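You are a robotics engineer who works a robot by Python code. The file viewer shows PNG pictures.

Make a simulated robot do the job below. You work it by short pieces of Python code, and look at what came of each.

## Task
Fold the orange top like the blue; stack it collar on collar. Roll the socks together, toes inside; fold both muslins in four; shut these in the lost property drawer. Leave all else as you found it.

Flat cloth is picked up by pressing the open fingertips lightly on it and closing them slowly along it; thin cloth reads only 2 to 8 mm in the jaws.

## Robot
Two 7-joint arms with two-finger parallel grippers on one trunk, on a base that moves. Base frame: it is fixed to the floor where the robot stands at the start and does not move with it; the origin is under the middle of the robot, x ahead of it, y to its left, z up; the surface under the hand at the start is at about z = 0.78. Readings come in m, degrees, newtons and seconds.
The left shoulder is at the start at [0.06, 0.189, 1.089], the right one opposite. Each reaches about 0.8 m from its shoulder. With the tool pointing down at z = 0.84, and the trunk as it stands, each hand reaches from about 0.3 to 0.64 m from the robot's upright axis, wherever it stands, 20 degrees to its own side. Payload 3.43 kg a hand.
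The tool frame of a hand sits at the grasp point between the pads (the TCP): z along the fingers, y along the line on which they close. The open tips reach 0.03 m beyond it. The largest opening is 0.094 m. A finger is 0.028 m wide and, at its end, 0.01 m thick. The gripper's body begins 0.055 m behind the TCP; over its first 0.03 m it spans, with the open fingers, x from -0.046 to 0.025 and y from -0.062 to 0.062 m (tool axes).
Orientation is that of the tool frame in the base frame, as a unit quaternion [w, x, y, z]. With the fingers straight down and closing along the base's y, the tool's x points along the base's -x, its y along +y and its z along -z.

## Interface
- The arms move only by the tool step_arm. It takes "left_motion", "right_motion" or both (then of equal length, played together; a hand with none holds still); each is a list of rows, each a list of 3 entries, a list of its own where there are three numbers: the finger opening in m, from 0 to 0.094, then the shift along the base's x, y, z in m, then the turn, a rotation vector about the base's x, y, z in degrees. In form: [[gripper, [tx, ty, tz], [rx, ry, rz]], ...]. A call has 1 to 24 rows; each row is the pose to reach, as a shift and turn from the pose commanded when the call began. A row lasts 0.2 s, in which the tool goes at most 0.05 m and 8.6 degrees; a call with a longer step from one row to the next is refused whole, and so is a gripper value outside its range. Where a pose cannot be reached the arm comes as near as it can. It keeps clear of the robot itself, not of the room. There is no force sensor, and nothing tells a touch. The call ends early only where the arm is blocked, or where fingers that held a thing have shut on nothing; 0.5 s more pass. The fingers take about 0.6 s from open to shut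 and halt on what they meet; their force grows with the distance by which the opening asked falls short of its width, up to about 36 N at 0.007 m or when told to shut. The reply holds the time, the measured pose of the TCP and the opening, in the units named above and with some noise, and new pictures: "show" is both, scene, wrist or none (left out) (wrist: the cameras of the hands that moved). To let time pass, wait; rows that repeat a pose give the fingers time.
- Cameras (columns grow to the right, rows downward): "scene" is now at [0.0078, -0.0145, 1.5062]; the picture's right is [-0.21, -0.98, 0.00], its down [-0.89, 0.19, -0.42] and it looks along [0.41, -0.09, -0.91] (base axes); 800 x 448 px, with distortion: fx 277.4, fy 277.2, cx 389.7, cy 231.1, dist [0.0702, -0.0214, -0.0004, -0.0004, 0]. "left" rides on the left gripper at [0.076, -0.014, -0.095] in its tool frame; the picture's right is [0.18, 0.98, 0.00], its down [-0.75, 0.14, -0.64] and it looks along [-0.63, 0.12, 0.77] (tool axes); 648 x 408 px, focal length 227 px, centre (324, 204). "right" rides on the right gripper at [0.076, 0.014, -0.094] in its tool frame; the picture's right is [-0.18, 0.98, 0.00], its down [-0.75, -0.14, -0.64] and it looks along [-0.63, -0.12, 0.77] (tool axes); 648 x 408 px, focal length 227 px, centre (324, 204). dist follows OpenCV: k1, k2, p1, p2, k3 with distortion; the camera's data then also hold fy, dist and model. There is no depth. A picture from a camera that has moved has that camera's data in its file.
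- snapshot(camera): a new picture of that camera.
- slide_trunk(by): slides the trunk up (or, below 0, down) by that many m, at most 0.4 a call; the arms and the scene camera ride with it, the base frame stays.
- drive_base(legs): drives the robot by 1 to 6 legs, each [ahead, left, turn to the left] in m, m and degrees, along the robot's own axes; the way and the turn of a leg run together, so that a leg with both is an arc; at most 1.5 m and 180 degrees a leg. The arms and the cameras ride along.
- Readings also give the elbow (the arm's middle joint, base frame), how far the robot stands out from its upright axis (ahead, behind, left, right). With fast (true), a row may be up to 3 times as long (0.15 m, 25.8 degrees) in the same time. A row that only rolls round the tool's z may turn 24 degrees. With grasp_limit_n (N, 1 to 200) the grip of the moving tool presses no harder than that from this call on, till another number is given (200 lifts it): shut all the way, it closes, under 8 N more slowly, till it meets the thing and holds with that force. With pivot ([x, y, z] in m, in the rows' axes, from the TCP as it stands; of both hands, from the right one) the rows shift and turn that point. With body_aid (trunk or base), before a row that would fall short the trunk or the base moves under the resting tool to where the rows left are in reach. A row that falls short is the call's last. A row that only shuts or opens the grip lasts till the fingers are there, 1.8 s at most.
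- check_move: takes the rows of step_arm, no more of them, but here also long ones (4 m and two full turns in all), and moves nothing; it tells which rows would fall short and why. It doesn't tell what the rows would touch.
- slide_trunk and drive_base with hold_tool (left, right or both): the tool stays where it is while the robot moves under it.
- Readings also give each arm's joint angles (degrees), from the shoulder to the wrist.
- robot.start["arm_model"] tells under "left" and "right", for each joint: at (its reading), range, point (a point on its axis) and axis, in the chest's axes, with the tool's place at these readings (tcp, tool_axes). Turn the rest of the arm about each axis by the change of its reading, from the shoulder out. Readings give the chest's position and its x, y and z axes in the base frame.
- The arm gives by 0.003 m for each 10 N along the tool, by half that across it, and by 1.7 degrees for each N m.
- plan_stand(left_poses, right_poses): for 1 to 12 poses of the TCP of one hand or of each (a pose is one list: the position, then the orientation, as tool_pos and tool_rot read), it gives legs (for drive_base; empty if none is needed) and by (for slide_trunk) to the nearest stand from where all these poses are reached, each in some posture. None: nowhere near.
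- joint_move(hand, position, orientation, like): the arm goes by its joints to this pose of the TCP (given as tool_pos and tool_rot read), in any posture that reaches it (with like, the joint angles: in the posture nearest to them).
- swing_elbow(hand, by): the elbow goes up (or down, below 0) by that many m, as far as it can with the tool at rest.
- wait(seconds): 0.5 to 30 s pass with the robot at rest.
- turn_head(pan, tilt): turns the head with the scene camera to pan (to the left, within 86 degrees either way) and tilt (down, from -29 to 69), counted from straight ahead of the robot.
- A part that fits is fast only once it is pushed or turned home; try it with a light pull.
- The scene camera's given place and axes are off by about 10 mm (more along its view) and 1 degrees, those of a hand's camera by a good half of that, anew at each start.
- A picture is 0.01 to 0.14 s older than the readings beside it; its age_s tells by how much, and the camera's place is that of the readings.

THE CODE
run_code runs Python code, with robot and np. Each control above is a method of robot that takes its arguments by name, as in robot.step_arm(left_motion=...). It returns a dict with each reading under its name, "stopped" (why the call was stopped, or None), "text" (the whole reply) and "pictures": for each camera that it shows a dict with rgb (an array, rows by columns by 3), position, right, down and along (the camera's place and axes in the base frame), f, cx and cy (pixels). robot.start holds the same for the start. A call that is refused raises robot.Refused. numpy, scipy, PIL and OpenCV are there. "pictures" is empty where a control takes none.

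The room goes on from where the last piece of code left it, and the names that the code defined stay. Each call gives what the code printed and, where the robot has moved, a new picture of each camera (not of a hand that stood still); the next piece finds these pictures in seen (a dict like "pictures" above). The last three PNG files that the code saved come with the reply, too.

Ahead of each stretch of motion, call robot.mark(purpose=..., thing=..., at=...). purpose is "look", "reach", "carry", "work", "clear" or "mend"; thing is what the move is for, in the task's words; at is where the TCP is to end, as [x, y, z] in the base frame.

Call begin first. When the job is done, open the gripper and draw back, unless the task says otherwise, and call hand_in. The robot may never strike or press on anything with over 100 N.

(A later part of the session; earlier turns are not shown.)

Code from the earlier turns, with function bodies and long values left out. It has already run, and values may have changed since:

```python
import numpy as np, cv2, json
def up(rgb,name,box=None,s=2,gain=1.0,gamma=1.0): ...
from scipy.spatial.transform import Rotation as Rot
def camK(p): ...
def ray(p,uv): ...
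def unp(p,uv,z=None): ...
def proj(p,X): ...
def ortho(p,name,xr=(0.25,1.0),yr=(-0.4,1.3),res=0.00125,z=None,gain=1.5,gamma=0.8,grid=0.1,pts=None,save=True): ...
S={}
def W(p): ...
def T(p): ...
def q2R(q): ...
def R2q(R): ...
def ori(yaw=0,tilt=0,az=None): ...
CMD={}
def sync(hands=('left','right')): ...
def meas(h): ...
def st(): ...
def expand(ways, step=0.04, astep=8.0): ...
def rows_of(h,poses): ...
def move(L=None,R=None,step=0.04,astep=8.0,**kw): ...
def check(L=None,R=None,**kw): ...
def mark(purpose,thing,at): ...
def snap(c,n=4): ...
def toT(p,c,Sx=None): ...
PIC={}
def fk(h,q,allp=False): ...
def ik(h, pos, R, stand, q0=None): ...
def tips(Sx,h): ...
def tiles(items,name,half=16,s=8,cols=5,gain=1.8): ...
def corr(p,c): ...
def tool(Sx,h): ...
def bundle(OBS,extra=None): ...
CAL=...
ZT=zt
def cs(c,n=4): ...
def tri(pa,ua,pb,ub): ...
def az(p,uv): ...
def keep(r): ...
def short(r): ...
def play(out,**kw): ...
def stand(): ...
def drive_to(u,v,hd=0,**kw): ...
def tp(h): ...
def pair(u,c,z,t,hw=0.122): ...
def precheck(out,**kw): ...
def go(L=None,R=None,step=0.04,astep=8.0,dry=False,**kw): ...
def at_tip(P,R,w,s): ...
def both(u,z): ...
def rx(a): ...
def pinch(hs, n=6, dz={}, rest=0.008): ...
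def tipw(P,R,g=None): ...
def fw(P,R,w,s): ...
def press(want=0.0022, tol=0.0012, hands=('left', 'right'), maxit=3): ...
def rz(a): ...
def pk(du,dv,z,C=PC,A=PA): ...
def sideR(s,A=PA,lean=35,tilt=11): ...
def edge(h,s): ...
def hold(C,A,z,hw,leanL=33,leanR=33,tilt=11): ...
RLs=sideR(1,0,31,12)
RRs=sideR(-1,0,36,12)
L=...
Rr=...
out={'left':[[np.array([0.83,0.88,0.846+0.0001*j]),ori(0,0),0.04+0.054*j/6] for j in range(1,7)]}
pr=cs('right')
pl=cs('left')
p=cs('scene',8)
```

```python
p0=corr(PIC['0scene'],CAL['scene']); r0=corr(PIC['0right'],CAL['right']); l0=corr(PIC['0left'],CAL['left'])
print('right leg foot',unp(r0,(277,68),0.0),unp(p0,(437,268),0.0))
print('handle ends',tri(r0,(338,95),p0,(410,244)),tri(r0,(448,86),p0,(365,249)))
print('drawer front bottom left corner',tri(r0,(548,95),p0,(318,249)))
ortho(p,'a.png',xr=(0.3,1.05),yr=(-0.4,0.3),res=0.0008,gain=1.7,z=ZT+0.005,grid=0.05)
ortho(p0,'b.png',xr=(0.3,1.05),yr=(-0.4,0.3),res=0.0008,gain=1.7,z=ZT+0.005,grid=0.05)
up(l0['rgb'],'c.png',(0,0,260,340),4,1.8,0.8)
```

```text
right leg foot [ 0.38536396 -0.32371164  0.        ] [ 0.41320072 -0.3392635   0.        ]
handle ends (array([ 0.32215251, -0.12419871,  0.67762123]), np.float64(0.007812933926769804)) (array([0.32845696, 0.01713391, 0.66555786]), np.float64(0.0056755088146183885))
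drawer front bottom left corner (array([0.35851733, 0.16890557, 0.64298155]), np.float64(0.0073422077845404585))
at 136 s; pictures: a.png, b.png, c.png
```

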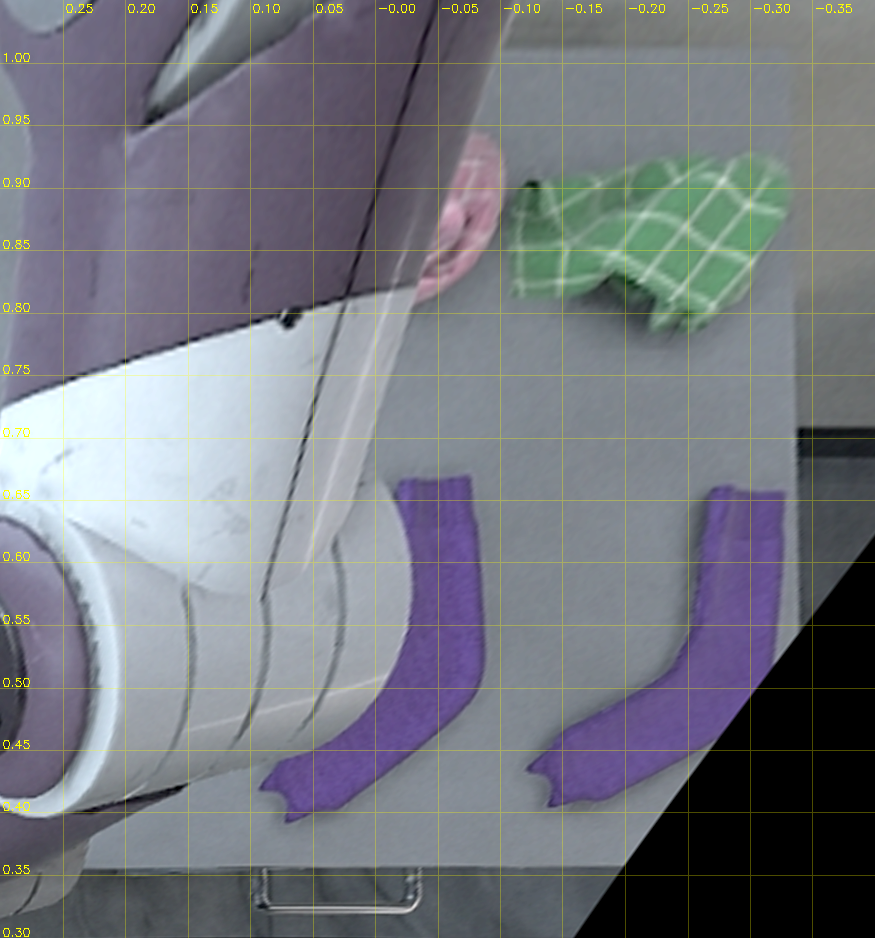

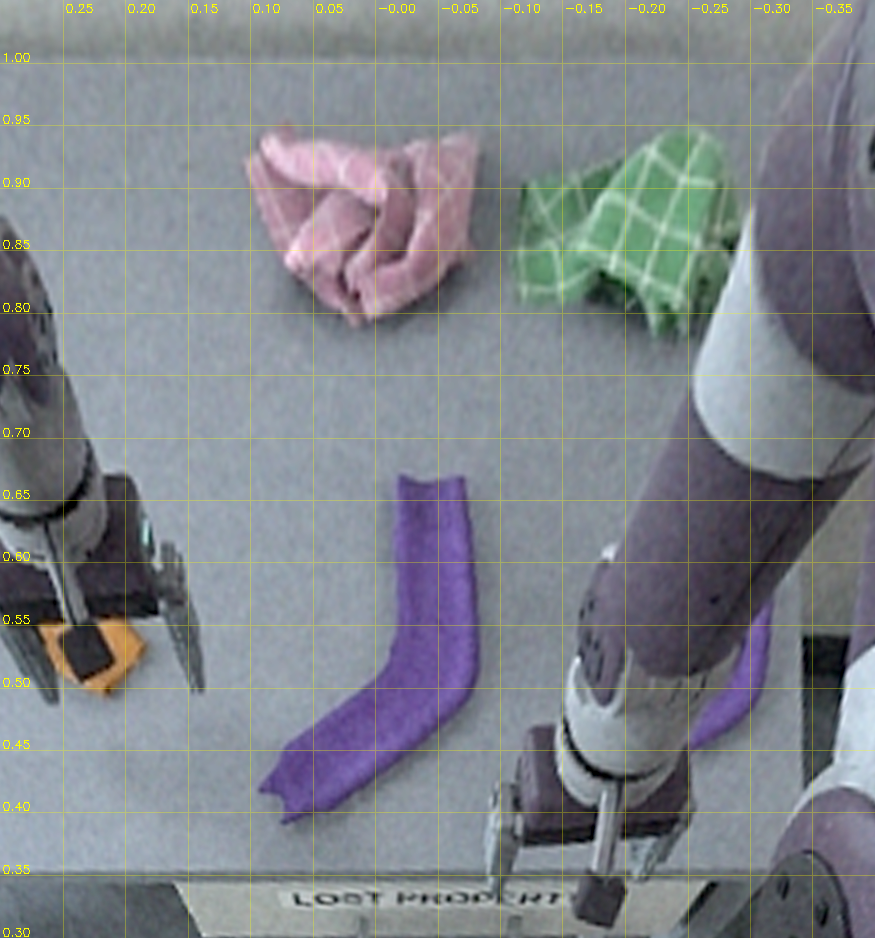

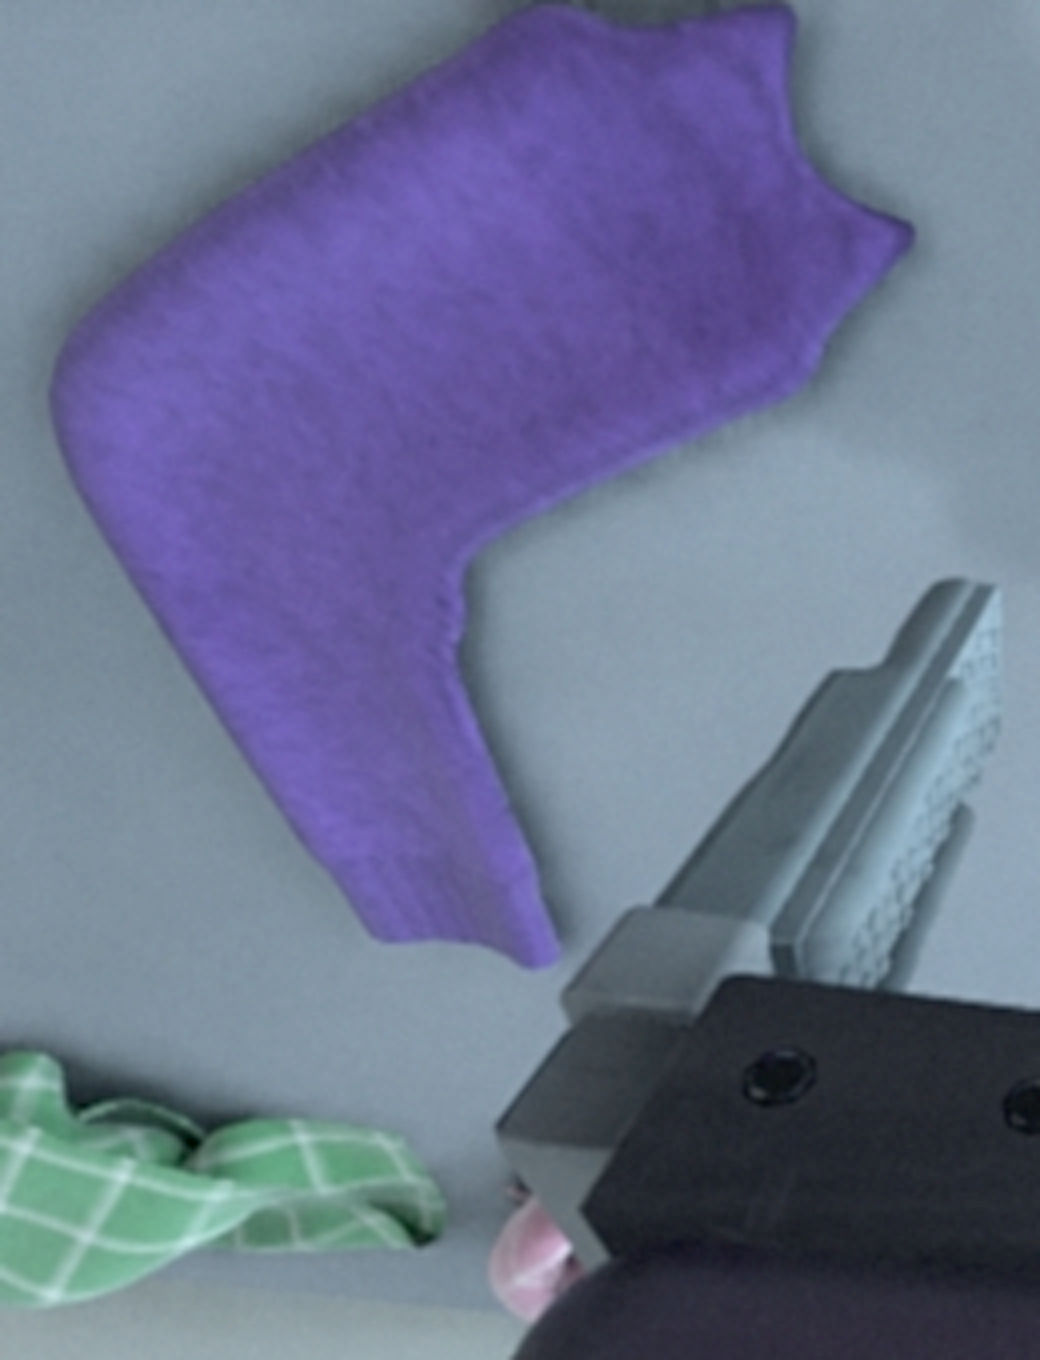

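```python
mark("reach","right sock",[0.61,-0.293,0.815])
drive_to(0.08,-0.09)
keep(robot.turn_head(pan=0,tilt=55)) if S['head pan, tilt']!=[0.0,55.0] else None
st()
pr=cs('right'); pl=cs('left'); p=cs('scene',8)
PIC['3scene']=p
ortho(p,'a.png',xr=(0.3,1.05),yr=(-0.4,0.3),res=0.0008,gain=1.7,z=ZT+0.005,grid=0.05)
ortho(pr,'b.png',xr=(0.35,0.75),yr=(-0.4,0.15),res=0.0006,gain=1.4,z=ZT+0.005,grid=0.05)
```

```text
left T [0.4987 0.2257 0.9295] err [0. 0. 0.] z [-0.  0. -1.] y [-0.01  1.    0.  ] w 0.0937 [16.4, 23.5, 14.9, 107.8, -0.2, 33.7, -16.0]
right T [ 0.4797 -0.1737  0.93  ] err [0. 0. 0.] z [-0. -0. -1.] y [-0.  1. -0.] w 0.0591 [-13.9, 14.6, 25.8, 106.9, 0.0, 32.6, 13.9]
baseT [ 0.081 -0.068] -0.1 chest z 1.0927 head [0.0, 55.0] t 140.7
at 141 s; pictures: scene, right, left, a.png, b.png
```

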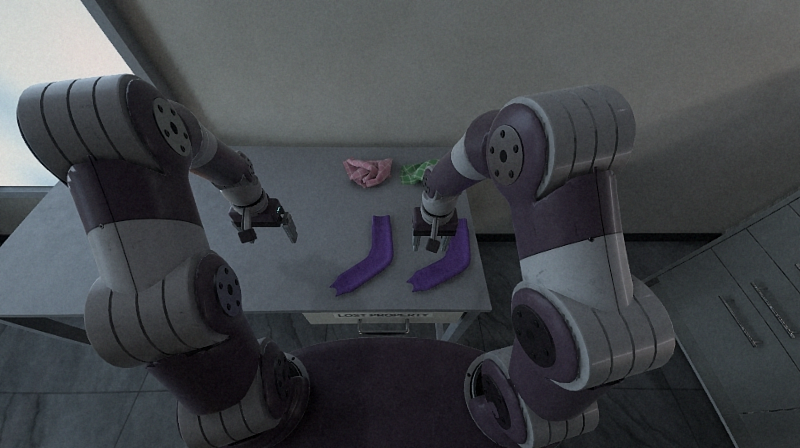

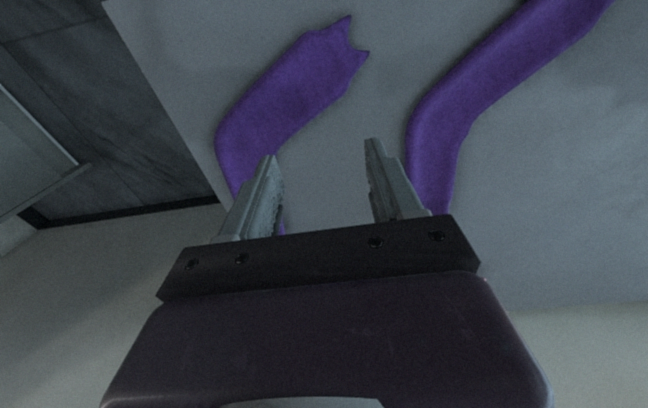

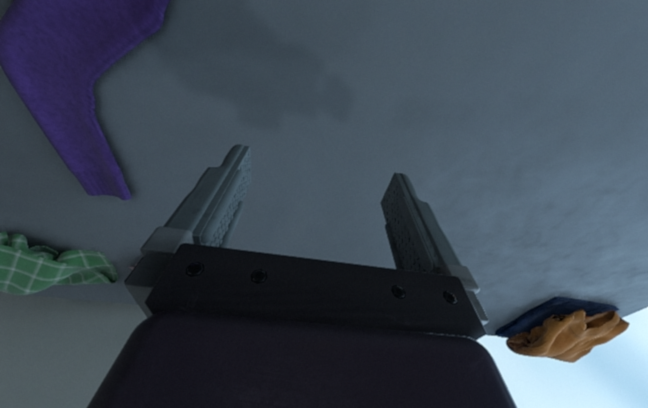

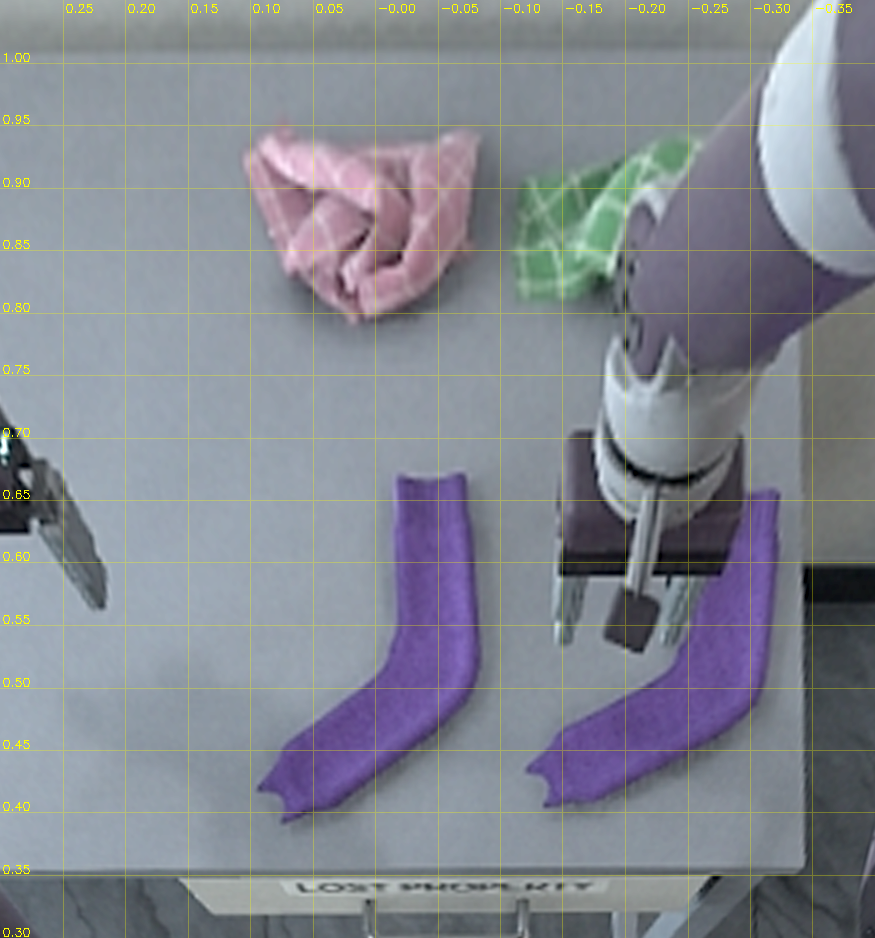

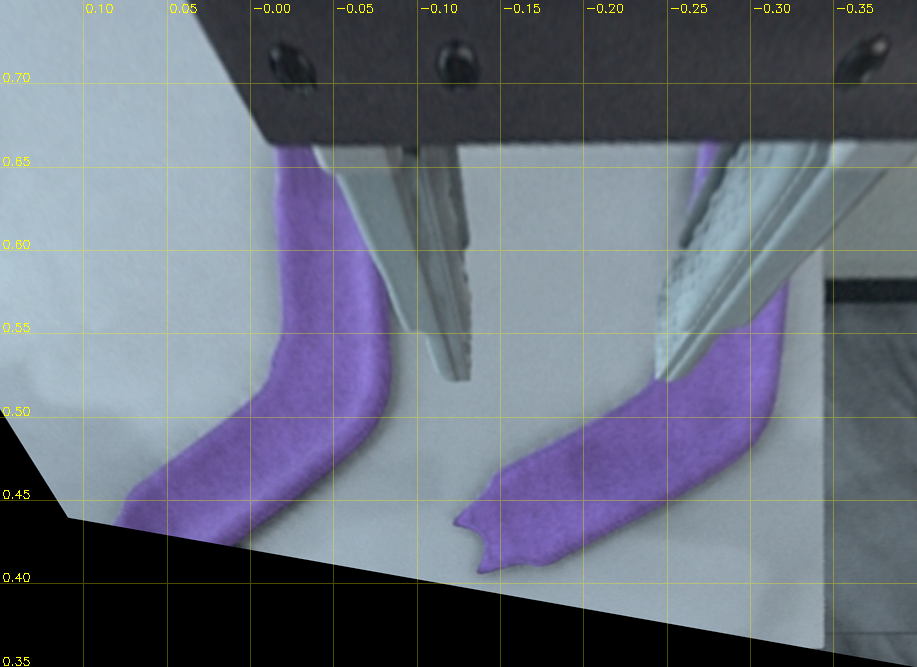

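```python
B=np.array([[0.436,-0.121],[0.405,-0.135],[0.657,-0.322],[0.515,-0.24]]); A_=np.array([[0.419,0.094],[0.392,0.074],[0.670,-0.072],[0.513,-0.012]])
def rigid(B,A):
    b=B-B.mean(0);a=A-A.mean(0); th=np.arctan2((b[:,0]*a[:,1]-b[:,1]*a[:,0]).sum(),(a*b).sum())
    Rm=np.array([[np.cos(th),-np.sin(th)],[np.sin(th),np.cos(th)]]); return np.degrees(th),(lambda x:(np.array(x)-B.mean(0))@Rm.T+A.mean(0))
th,f=rigid(B,A_); print(th,f(B)-A_)
gl=np.array([0.451,-0.188]); gr=np.array([0.606,-0.290]); dl=f(gl); dr=f(gr); print(dl,dr)
L=[([0.46,-0.10,0.90],ori(-50),0.04),([*gl,0.85],ori(-64),0.03),([*gl,0.809],)]
Rr=[([0.59,-0.28,0.90],ori(-5),0.04),([*gr,0.85],ori(-7),0.03),([*gr,0.813],)]
L2=[([*gl,0.88],),([*dl,0.88],ori(-64+th)),([*dl,0.815],)]; R2=[([*gr,0.88],),([*dr,0.88],ori(-7+th)),([*dr,0.82],)]
if go(L=L+L2,R=Rr+R2,dry=True):
    mark("reach","right sock",[*gr,0.813])
    go(L=L,R=Rr,step=[0.045,0.035,0.015])
    press(want=0.002)
    st()
```

```text
8.765333462021262 [[ 0.00031104 -0.0007233 ]
 [-0.00119347  0.00071618]
 [-0.00164011  0.00030195]
 [ 0.00252254 -0.00029483]]
[0.44434584 0.02934503] [ 0.61307912 -0.04784357]
ok
press {'left': (np.float64(0.8093), np.float64(3.3)), 'right': (np.float64(0.8148), np.float64(1.8))}
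left T [ 0.4507 -0.1898  0.8093] err [-0.3 -1.8  3.3] z [-0. -0. -1.] y [ 0.9   0.44 -0.  ] w 0.0297 [-45.3, 47.3, 17.7, 86.5, 0.2, 28.4, -19.1]
right T [ 0.6059 -0.2916  0.8148] err [-0.1 -1.6  1.8] z [ 0. -0. -1.] y [ 0.12  0.99 -0.  ] w 0.03 [4.1, 47.8, 21.7, 75.6, -0.2, 34.7, 3.1]
baseT [ 0.081 -0.068] -0.1 chest z 1.0926 head [0.0, 55.0] t 144.8
at 145 s; pictures: scene, right, left
```

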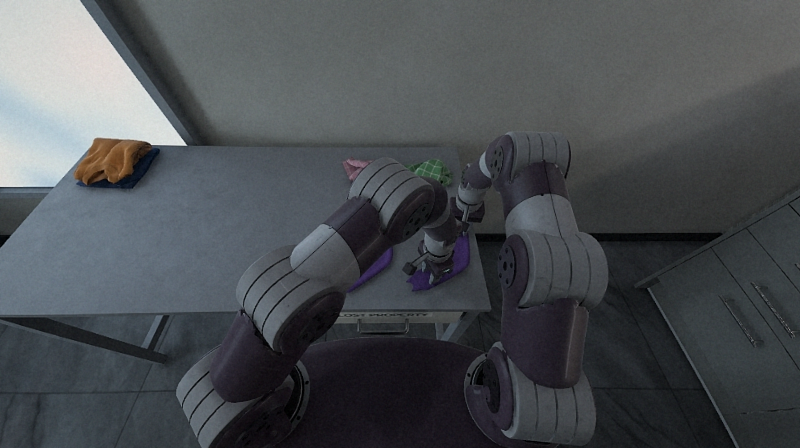

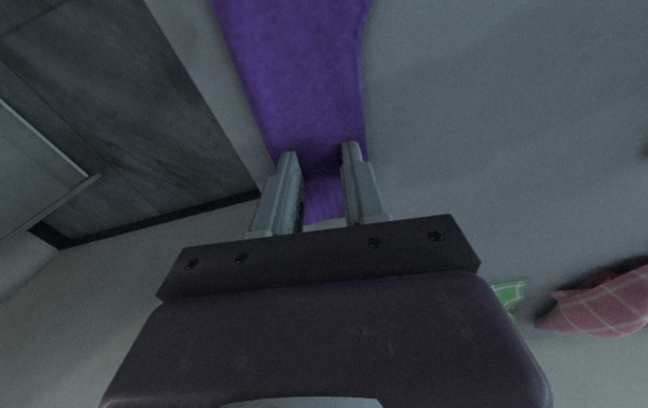

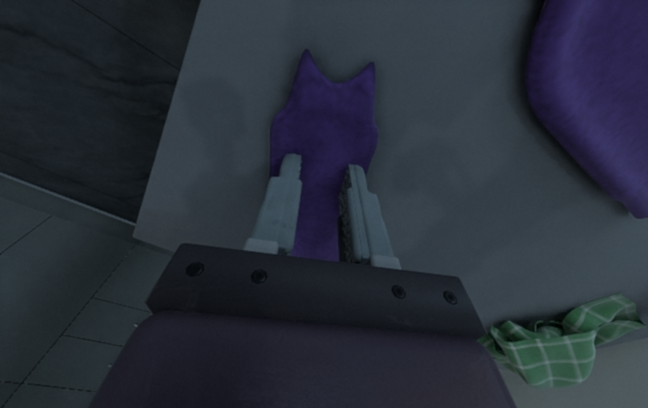

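```python
pinch({'left':0,'right':0},n=3)
print(S['left_width'],S['right_width'])
mark("carry","right sock onto the left sock",[*dr,0.82])
go(L=[([*gl,0.85],),([*(gl*0.7+dl*0.3),0.885],ori(-64+th*.3)),([*dl,0.875],ori(-64+th))],R=[([*gr,0.855],),([*(gr*0.7+dr*0.3),0.89],ori(-7+th*.3)),([*dr,0.88],ori(-7+th))],step=[0.02,0.035,0.035])
st()
pr=cs('right'); pl=cs('left'); p=cs('scene')
up(p['rgb'],'a.png',(300,180,440,320),6,2,0.8)
```

```text
0.003 0.003
left T [0.4451 0.0291 0.8747] err [ 0.8 -0.3 -0.3] z [ 0. -0. -1.] y [0.82 0.57 0.  ] w 0.003 [-16.9, 20.4, 25.9, 115.3, 0.4, 18.2, -38.9]
right T [ 0.6125 -0.0482  0.8796] err [-0.6 -0.3 -0.4] z [ 0. -0. -1.] y [-0.03  1.   -0.  ] w 0.003 [-24.2, 50.6, 13.7, 65.1, -0.2, 50.6, 22.8]
baseT [ 0.081 -0.068] -0.1 chest z 1.0925 head [0.0, 55.0] t 154.8
at 155 s; pictures: scene, right, left, a.png
```

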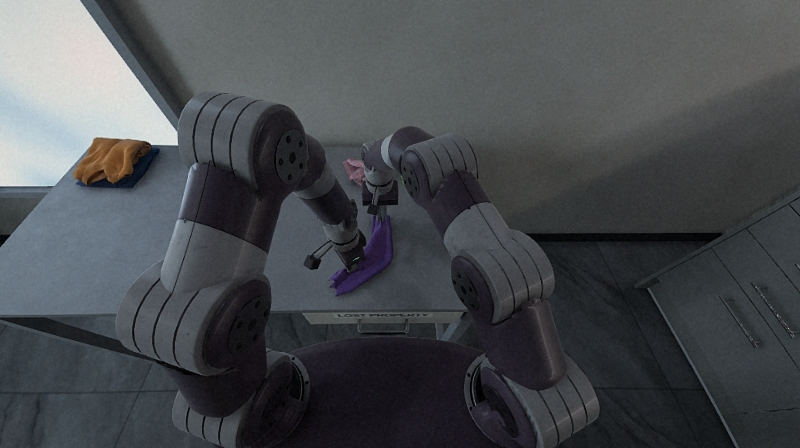

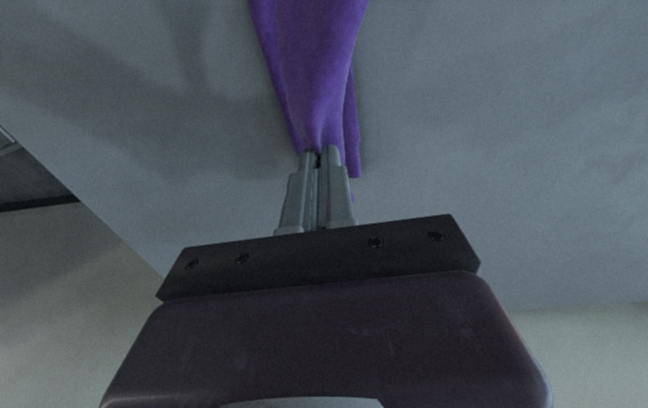

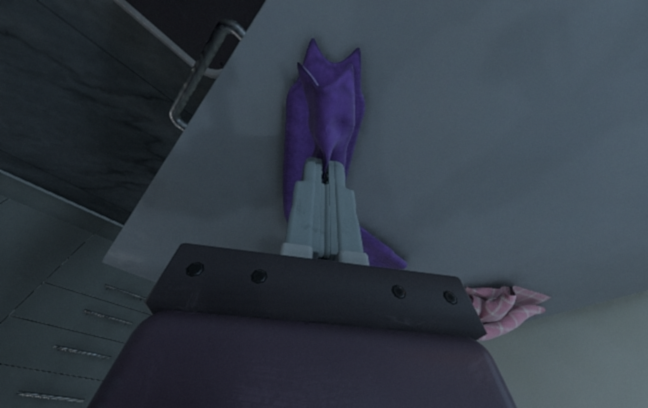

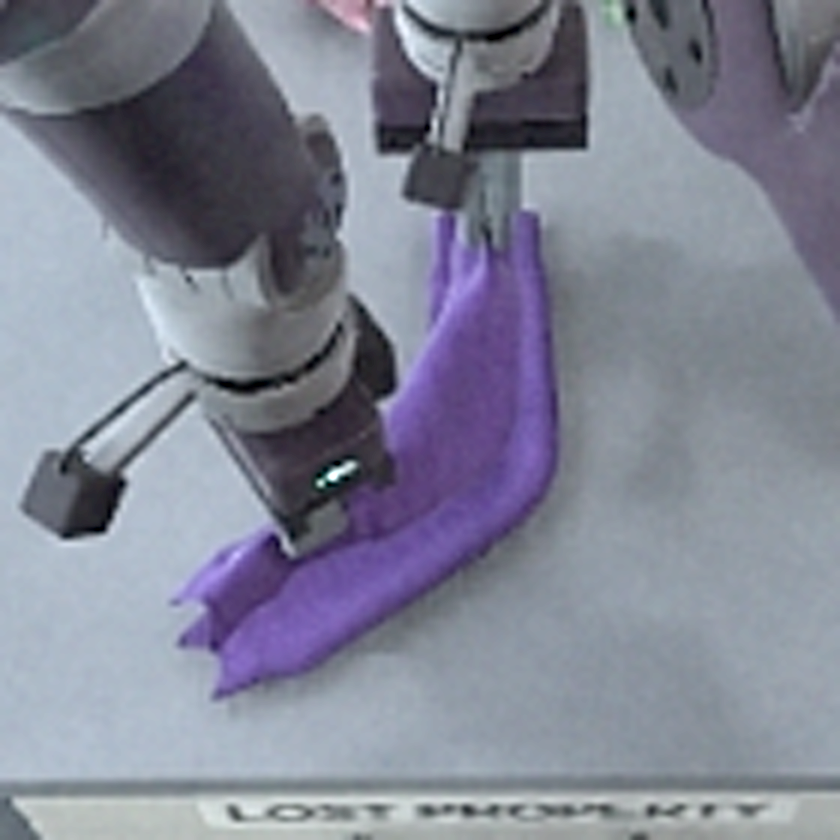

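```python
o=np.array([-0.42,-0.91])*0.022
go(L=[([*(dl+o),0.882],),([*(dl+o*0.8),0.855],),([*dl,0.816],)],R=[([*(dr+o),0.887],),([*(dr+o*0.8),0.86],),([*dr,0.821],)],step=0.016)
st()
mark("clear","socks",[0.63,-0.10,0.88])
go(L=[(None,None,0.04),([*dl,0.87],None,0.04),([0.47,0.20,0.92],ori(-30),0.06)],R=[(None,None,0.04),([*dr,0.87],None,0.04),([0.64,-0.08,0.88],ori(60),0.05)],step=[0.02,0.03,0.04])
st()
pr=cs('right'); pl=cs('left'); p=cs('scene',8)
ortho(p,'a.png',xr=(0.35,0.75),yr=(-0.2,0.2),res=0.0005,gain=1.9,z=ZT+0.008,grid=0.05)
up(pr['rgb'],'b.png',(150,0,648,270),2,1.8,0.8); up(pl['rgb'],'c.png',(0,0,400,270),3,2.2,0.8)
```

```text
left T [0.4452 0.0293 0.8156] err [ 0.9 -0.1 -0.4] z [ 0. -0. -1.] y [0.82 0.57 0.  ] w 0.003 [-16.8, 29.1, 30.4, 110.5, 0.7, 9.7, -39.3]
right T [ 0.6132 -0.048   0.8208] err [ 0.1 -0.2 -0.2] z [ 0. -0. -1.] y [-0.03  1.   -0.  ] w 0.003 [-24.2, 57.3, 15.4, 61.9, -0.3, 45.3, 22.8]
baseT [ 0.081 -0.068] -0.1 chest z 1.0926 head [0.0, 55.0] t 156.7
left T [0.4715 0.2002 0.9199] err [ 1.5  0.2 -0.1] z [-0. -0. -1.] y [ 0.5   0.87 -0.  ] w 0.0605 [13.8, 17.3, 21.6, 112.1, 0.5, 28.9, -44.3]
right T [ 0.6397 -0.0801  0.8798] err [-0.3 -0.1 -0.2] z [ 0. -0. -1.] y [-0.87  0.5  -0.  ] w 0.051 [-19.7, 53.4, 12.5, 60.9, -0.3, 52.9, -40.1]
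baseT [ 0.081 -0.068] -0.1 chest z 1.0926 head [0.0, 55.0] t 160.2
at 160 s; pictures: scene, right, left, a.png, b.png, c.png
```

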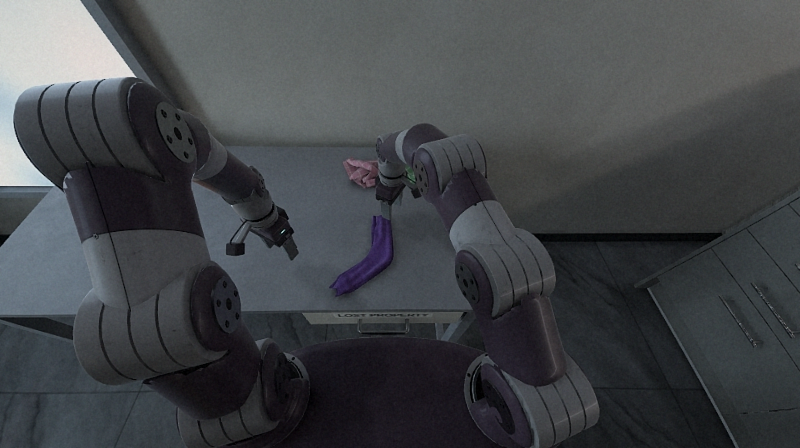

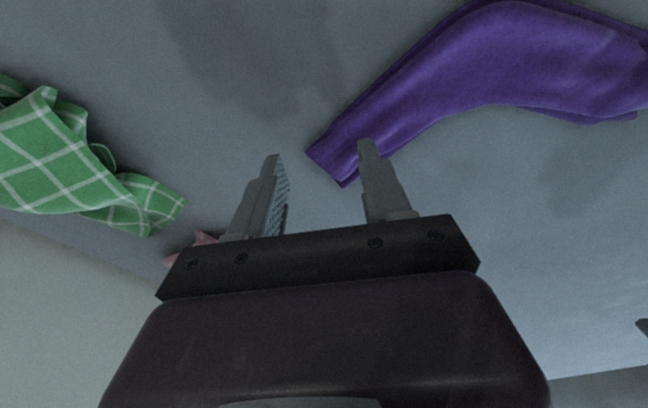

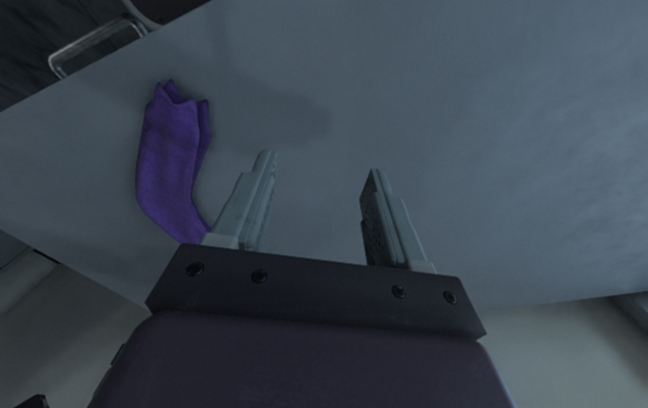

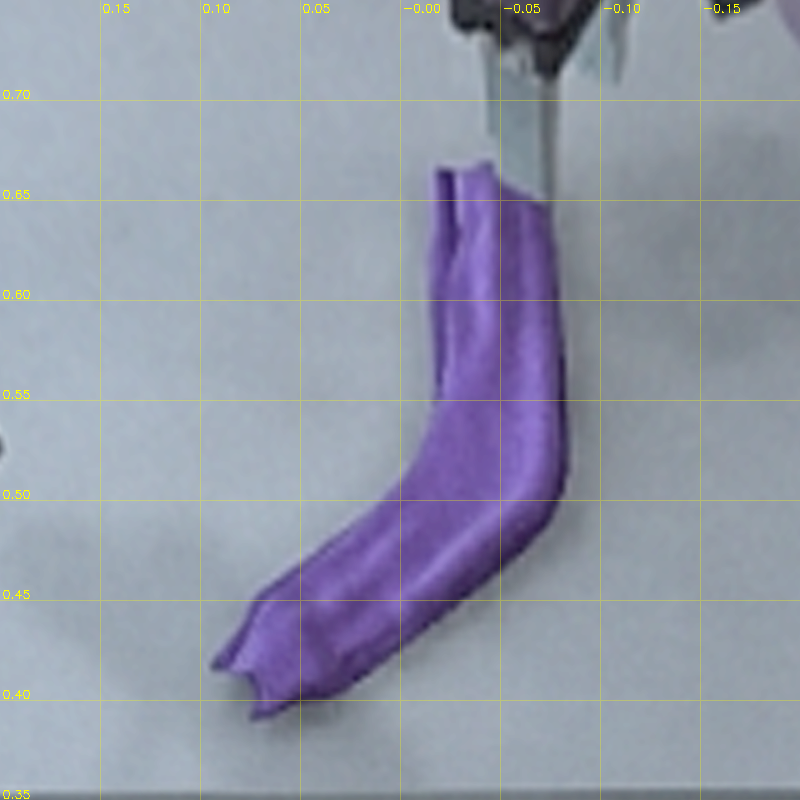

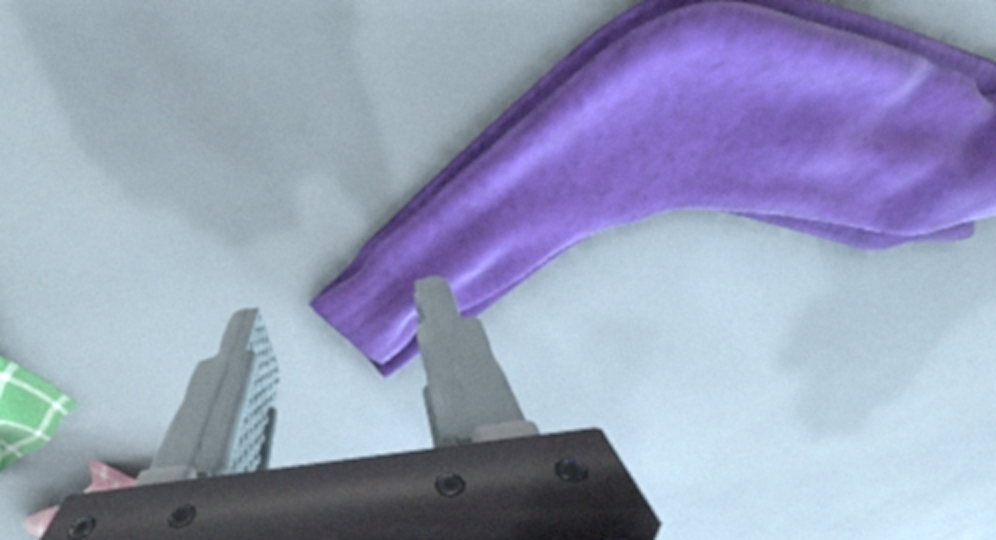

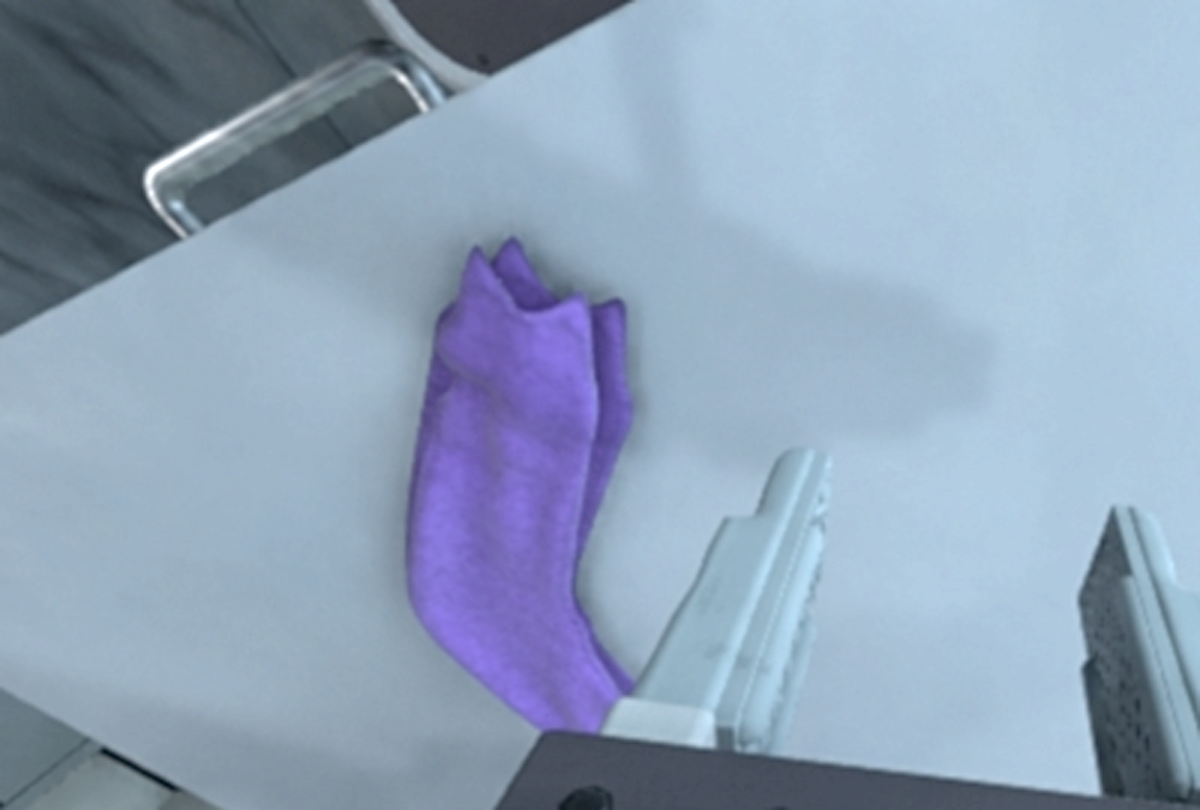

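```python
print({k:v for k,v in S.items() if 'allow' in k})
def rollrows(p,Rb,angs,g=0.06):
    return [[np.array(p,float),Rb*Rot.from_euler('z',a,degrees=True),g] for a in angs]
def chk(h,poses):
    # rows with continuous rotation vectors
    rows=rows_of(h,poses); prev=np.zeros(3)
    for r_ in rows:
        v=np.array(r_[2]); n=np.linalg.norm(v)
        if n>1e-6:
            c=[v*(n+360*k)/n for k in(-2,-1,0,1)]; v=min(c,key=lambda x:np.linalg.norm(x-prev))
        r_[2]=[float(x) for x in v]; prev=v
    r=robot.check_move(**{h+'_motion':rows}); return r['text']
for tilt in (20,25,29,33,38):
    Rb=ori(-30,tilt,14); p_=CMD['left'][0]-CMD['left'][1].apply([0,0,0.205])+Rb.apply([0,0,0.205])
    print(tilt,chk('left',rollrows(p_,Rb,np.arange(0,461,20))))
```

```text
{"left joints allow a turn about the tool's z of": [120.0, -210.0], "right joints allow a turn about the tool's z of": [210.0, -130.0]}
20 left hand would fall short: row 9, 10, 11, 12, 13, 14, 15, 16, 17, 18, 19, 20, 21, 22, 23, 24 (row 9: joint 7 at its end (1 is at the shoulder); short by 0.002 m and 20.0 degrees; another posture of the arm reaches the last pose; with body_aid the robot looks for a place from which the rows are in reach)
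25 left hand would fall short: row 10, 11, 12, 13, 14, 15, 16, 17, 18, 19, 20, 21, 22, 23, 24 (row 10: joint 7 at its end (1 is at the shoulder); short by 0.002 m and 3.0 degrees; another posture of the arm reaches the last pose; with body_aid the robot looks for a place from which the rows are in reach)
29 left hand would fall short: row 16, 17, 18, 19, 20, 21, 22, 23, 24 (row 16: joint 5, 7 at its end (1 is at the shoulder); short by 0.003 m and 7.0 degrees; another posture of the arm reaches the last pose; with body_aid the robot looks for a place from which the rows are in reach)
33 left hand would fall short: row 16, 17, 18, 19, 20, 21, 22, 23, 24 (row 16: joint 5, 7 at its end (1 is at the shoulder); short by 0.002 m and 7.0 degrees; another posture of the arm reaches the last pose; with body_aid the robot looks for a place from which the rows are in reach)
38 left hand would fall short: row 16, 17, 18, 19, 20, 21, 22, 23, 24 (row 16: joint 5, 7 at its end (1 is at the shoulder); short by 0.0 m and 11.0 degrees; another posture of the arm reaches the last pose; with body_aid the robot looks for a place from which the rows are in reach)
at 160 s; pictures: scene
```

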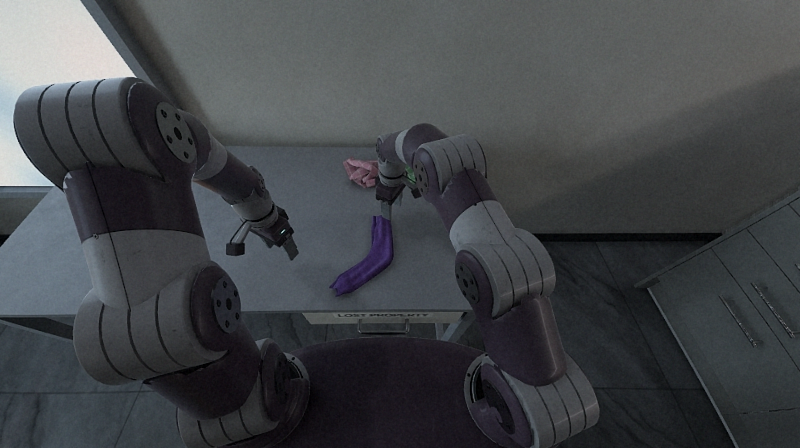

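```python
def mand(psi,pitch,roll):
    # left tool pointing at azimuth psi, pitched down; roll 0 = camera below
    return ori(psi,90-pitch)*Rot.from_euler('z',roll,degrees=True)
s0=stand()
for zc in(1.22,1.28):
    stv=(s0[0],s0[1],s0[2],zc); print('chest',zc)
    for nm,P,Rm,q0 in [('grasp',[0.57,-0.03,0.87],mand(-20,38,166),[-20,40,30,100,0,-40,-166]),('wind0',[0.57,-0.03,0.93],mand(-20,5,166),[-20,40,30,100,0,-70,-166]),('wind1',[0.57,-0.03,0.93],mand(-20,5,-166),[-20,40,30,100,0,-70,166])]:
        q,e,a=ik('left',P,Rm,stv,q0); print(' L',nm,np.round(q),round(e,1),round(a,1))
    for nm,P,Rm in [('hang',[0.57,-0.03,1.17],ori(160,17,-20)),('top',[0.59,-0.037,1.19],ori(160,12,-20)),('side',[0.52,-0.17,0.99],ori(160,0)),('end',[0.55,-0.085,0.95],ori(160,0)),('take',[0.57,-0.03,0.95],ori(160,0))]:
        q,e,a=ik('right',P,Rm,stv,[-20,40,10,90,0,40,-140]); print(' R',nm,np.round(q),round(e,1),round(a,1))
mark("reach","socks' cuffs",[0.654,-0.048,0.813])
go(R=[([0.654,-0.048,0.845],ori(90,1,0),0.042),([0.654,-0.048,0.8125],)],step=[0.03,0.012])
press(hands=('right',))
pinch({'right':1},n=5)
st()
```

```text
chest 1.22
 L grasp [ -19.   55.   38.   94.   -1.  -59. -166.] 0.0 0.0
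 L wind0 [ -19.   66.   37.   94.   -1. -102. -166.] 0.0 0.0
 L wind1 [ -19.   66.   37.   94.   -1. -102.  166.] 0.0 0.0
 R hang [ -34.   28.    6.   86.  -18.   51. -116.] 0.0 0.0
 R top [ -30.   38.  -12.   91.  -11.   53. -125.] 4.1 3.3
 R side [ -13.   33.   20.  101.    0.   26. -147.] 0.0 0.0
 R end [ -23.   49.   13.   89.    0.   30. -137.] 0.0 0.0
 R take [ -28.   54.   12.   76.    0.   38. -132.] 0.0 0.0
chest 1.28
 L grasp [ -19.   70.   32.   87.   -1.  -61. -166.] 0.0 0.0
 L wind0 [ -19.   75.   42.   77.   -1.  -99. -166.] 0.0 0.0
 L wind1 [-19.  75.  42.  77.  -1. -99. 166.] 0.0 0.0
 R hang [ -34.   33.    8.   90.  -21.   42. -112.] 0.0 0.0
 R top [ -30.   35.    6.   82.  -12.   50. -123.] 0.0 0.0
 R side [ -13.   41.   22.   97.    0.   19. -147.] 0.0 0.0
 R end [ -23.   58.   13.   85.    0.   25. -137.] 0.0 0.0
 R take [ -28.   64.   10.   73.    0.   33. -132.] 0.0 0.0
press {'right': (np.float64(0.8171), np.float64(4.6))}
left T [0.4706 0.1994 0.9201] err [ 0.6 -0.6  0.1] z [ 0. -0. -1.] y [ 0.5   0.87 -0.  ] w 0.0605 [13.7, 17.3, 21.7, 112.1, 0.5, 28.9, -44.1]
right T [ 0.6389 -0.0477  0.8172] err [1.9 0.3 4.7] z [ 0.02  0.01 -1.  ] y [-1.   -0.   -0.02] w 0.0049 [-22.9, 62.4, 13.1, 54.9, 0.0, 48.1, -67.2]
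baseT [ 0.081 -0.068] -0.1 chest z 1.0927 head [0.0, 55.0] t 163.7
at 164 s; pictures: scene, right
```

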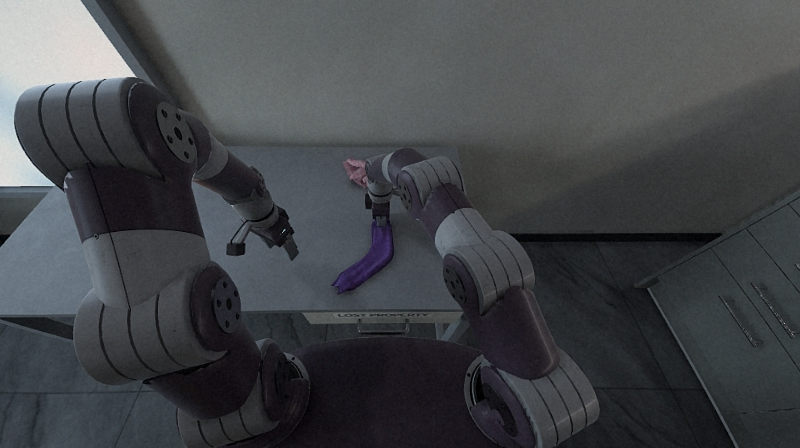

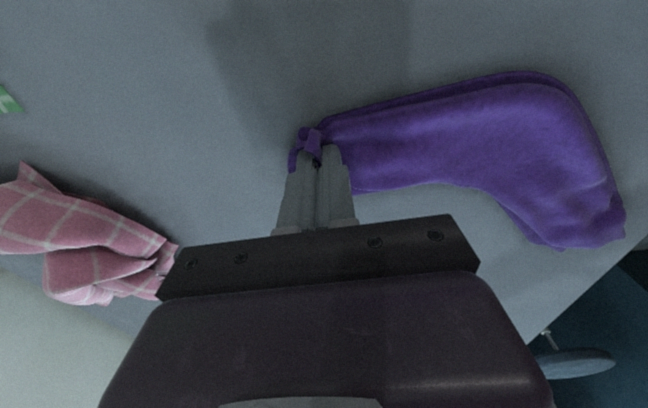

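```python
mark("work","socks (lift the pair by the cuffs)",[0.57,-0.03,1.17])
go(R=[([0.63,-0.047,0.86],),([0.595,-0.04,0.925],ori(100,4,0))],step=0.025)
st()
pr=cs('right'); p=cs('scene'); pl=cs('left')
up(p['rgb'],'a.png',(300,160,440,320),6,2,0.8)
up(pr['rgb'],'b.png',(200,0,648,270),3,1.8,0.8); up(pl['rgb'],'c.png',(0,30,330,330),3,2.2,0.8)
```

```text
left T [0.4713 0.1995 0.9201] err [ 1.3 -0.5  0.1] z [-0. -0. -1.] y [ 0.5   0.87 -0.  ] w 0.0605 [13.7, 17.3, 21.7, 112.1, 0.5, 28.9, -44.1]
right T [ 0.595  -0.0399  0.9244] err [-0.   0.1 -0.6] z [ 0.07  0.   -1.  ] y [-0.98 -0.17 -0.07] w 0.0046 [-26.5, 39.9, 16.7, 72.2, -2.5, 47.5, -71.7]
baseT [ 0.081 -0.068] -0.1 chest z 1.0925 head [0.0, 55.0] t 165.3
at 165 s; pictures: scene, right, a.png, b.png, c.png
```

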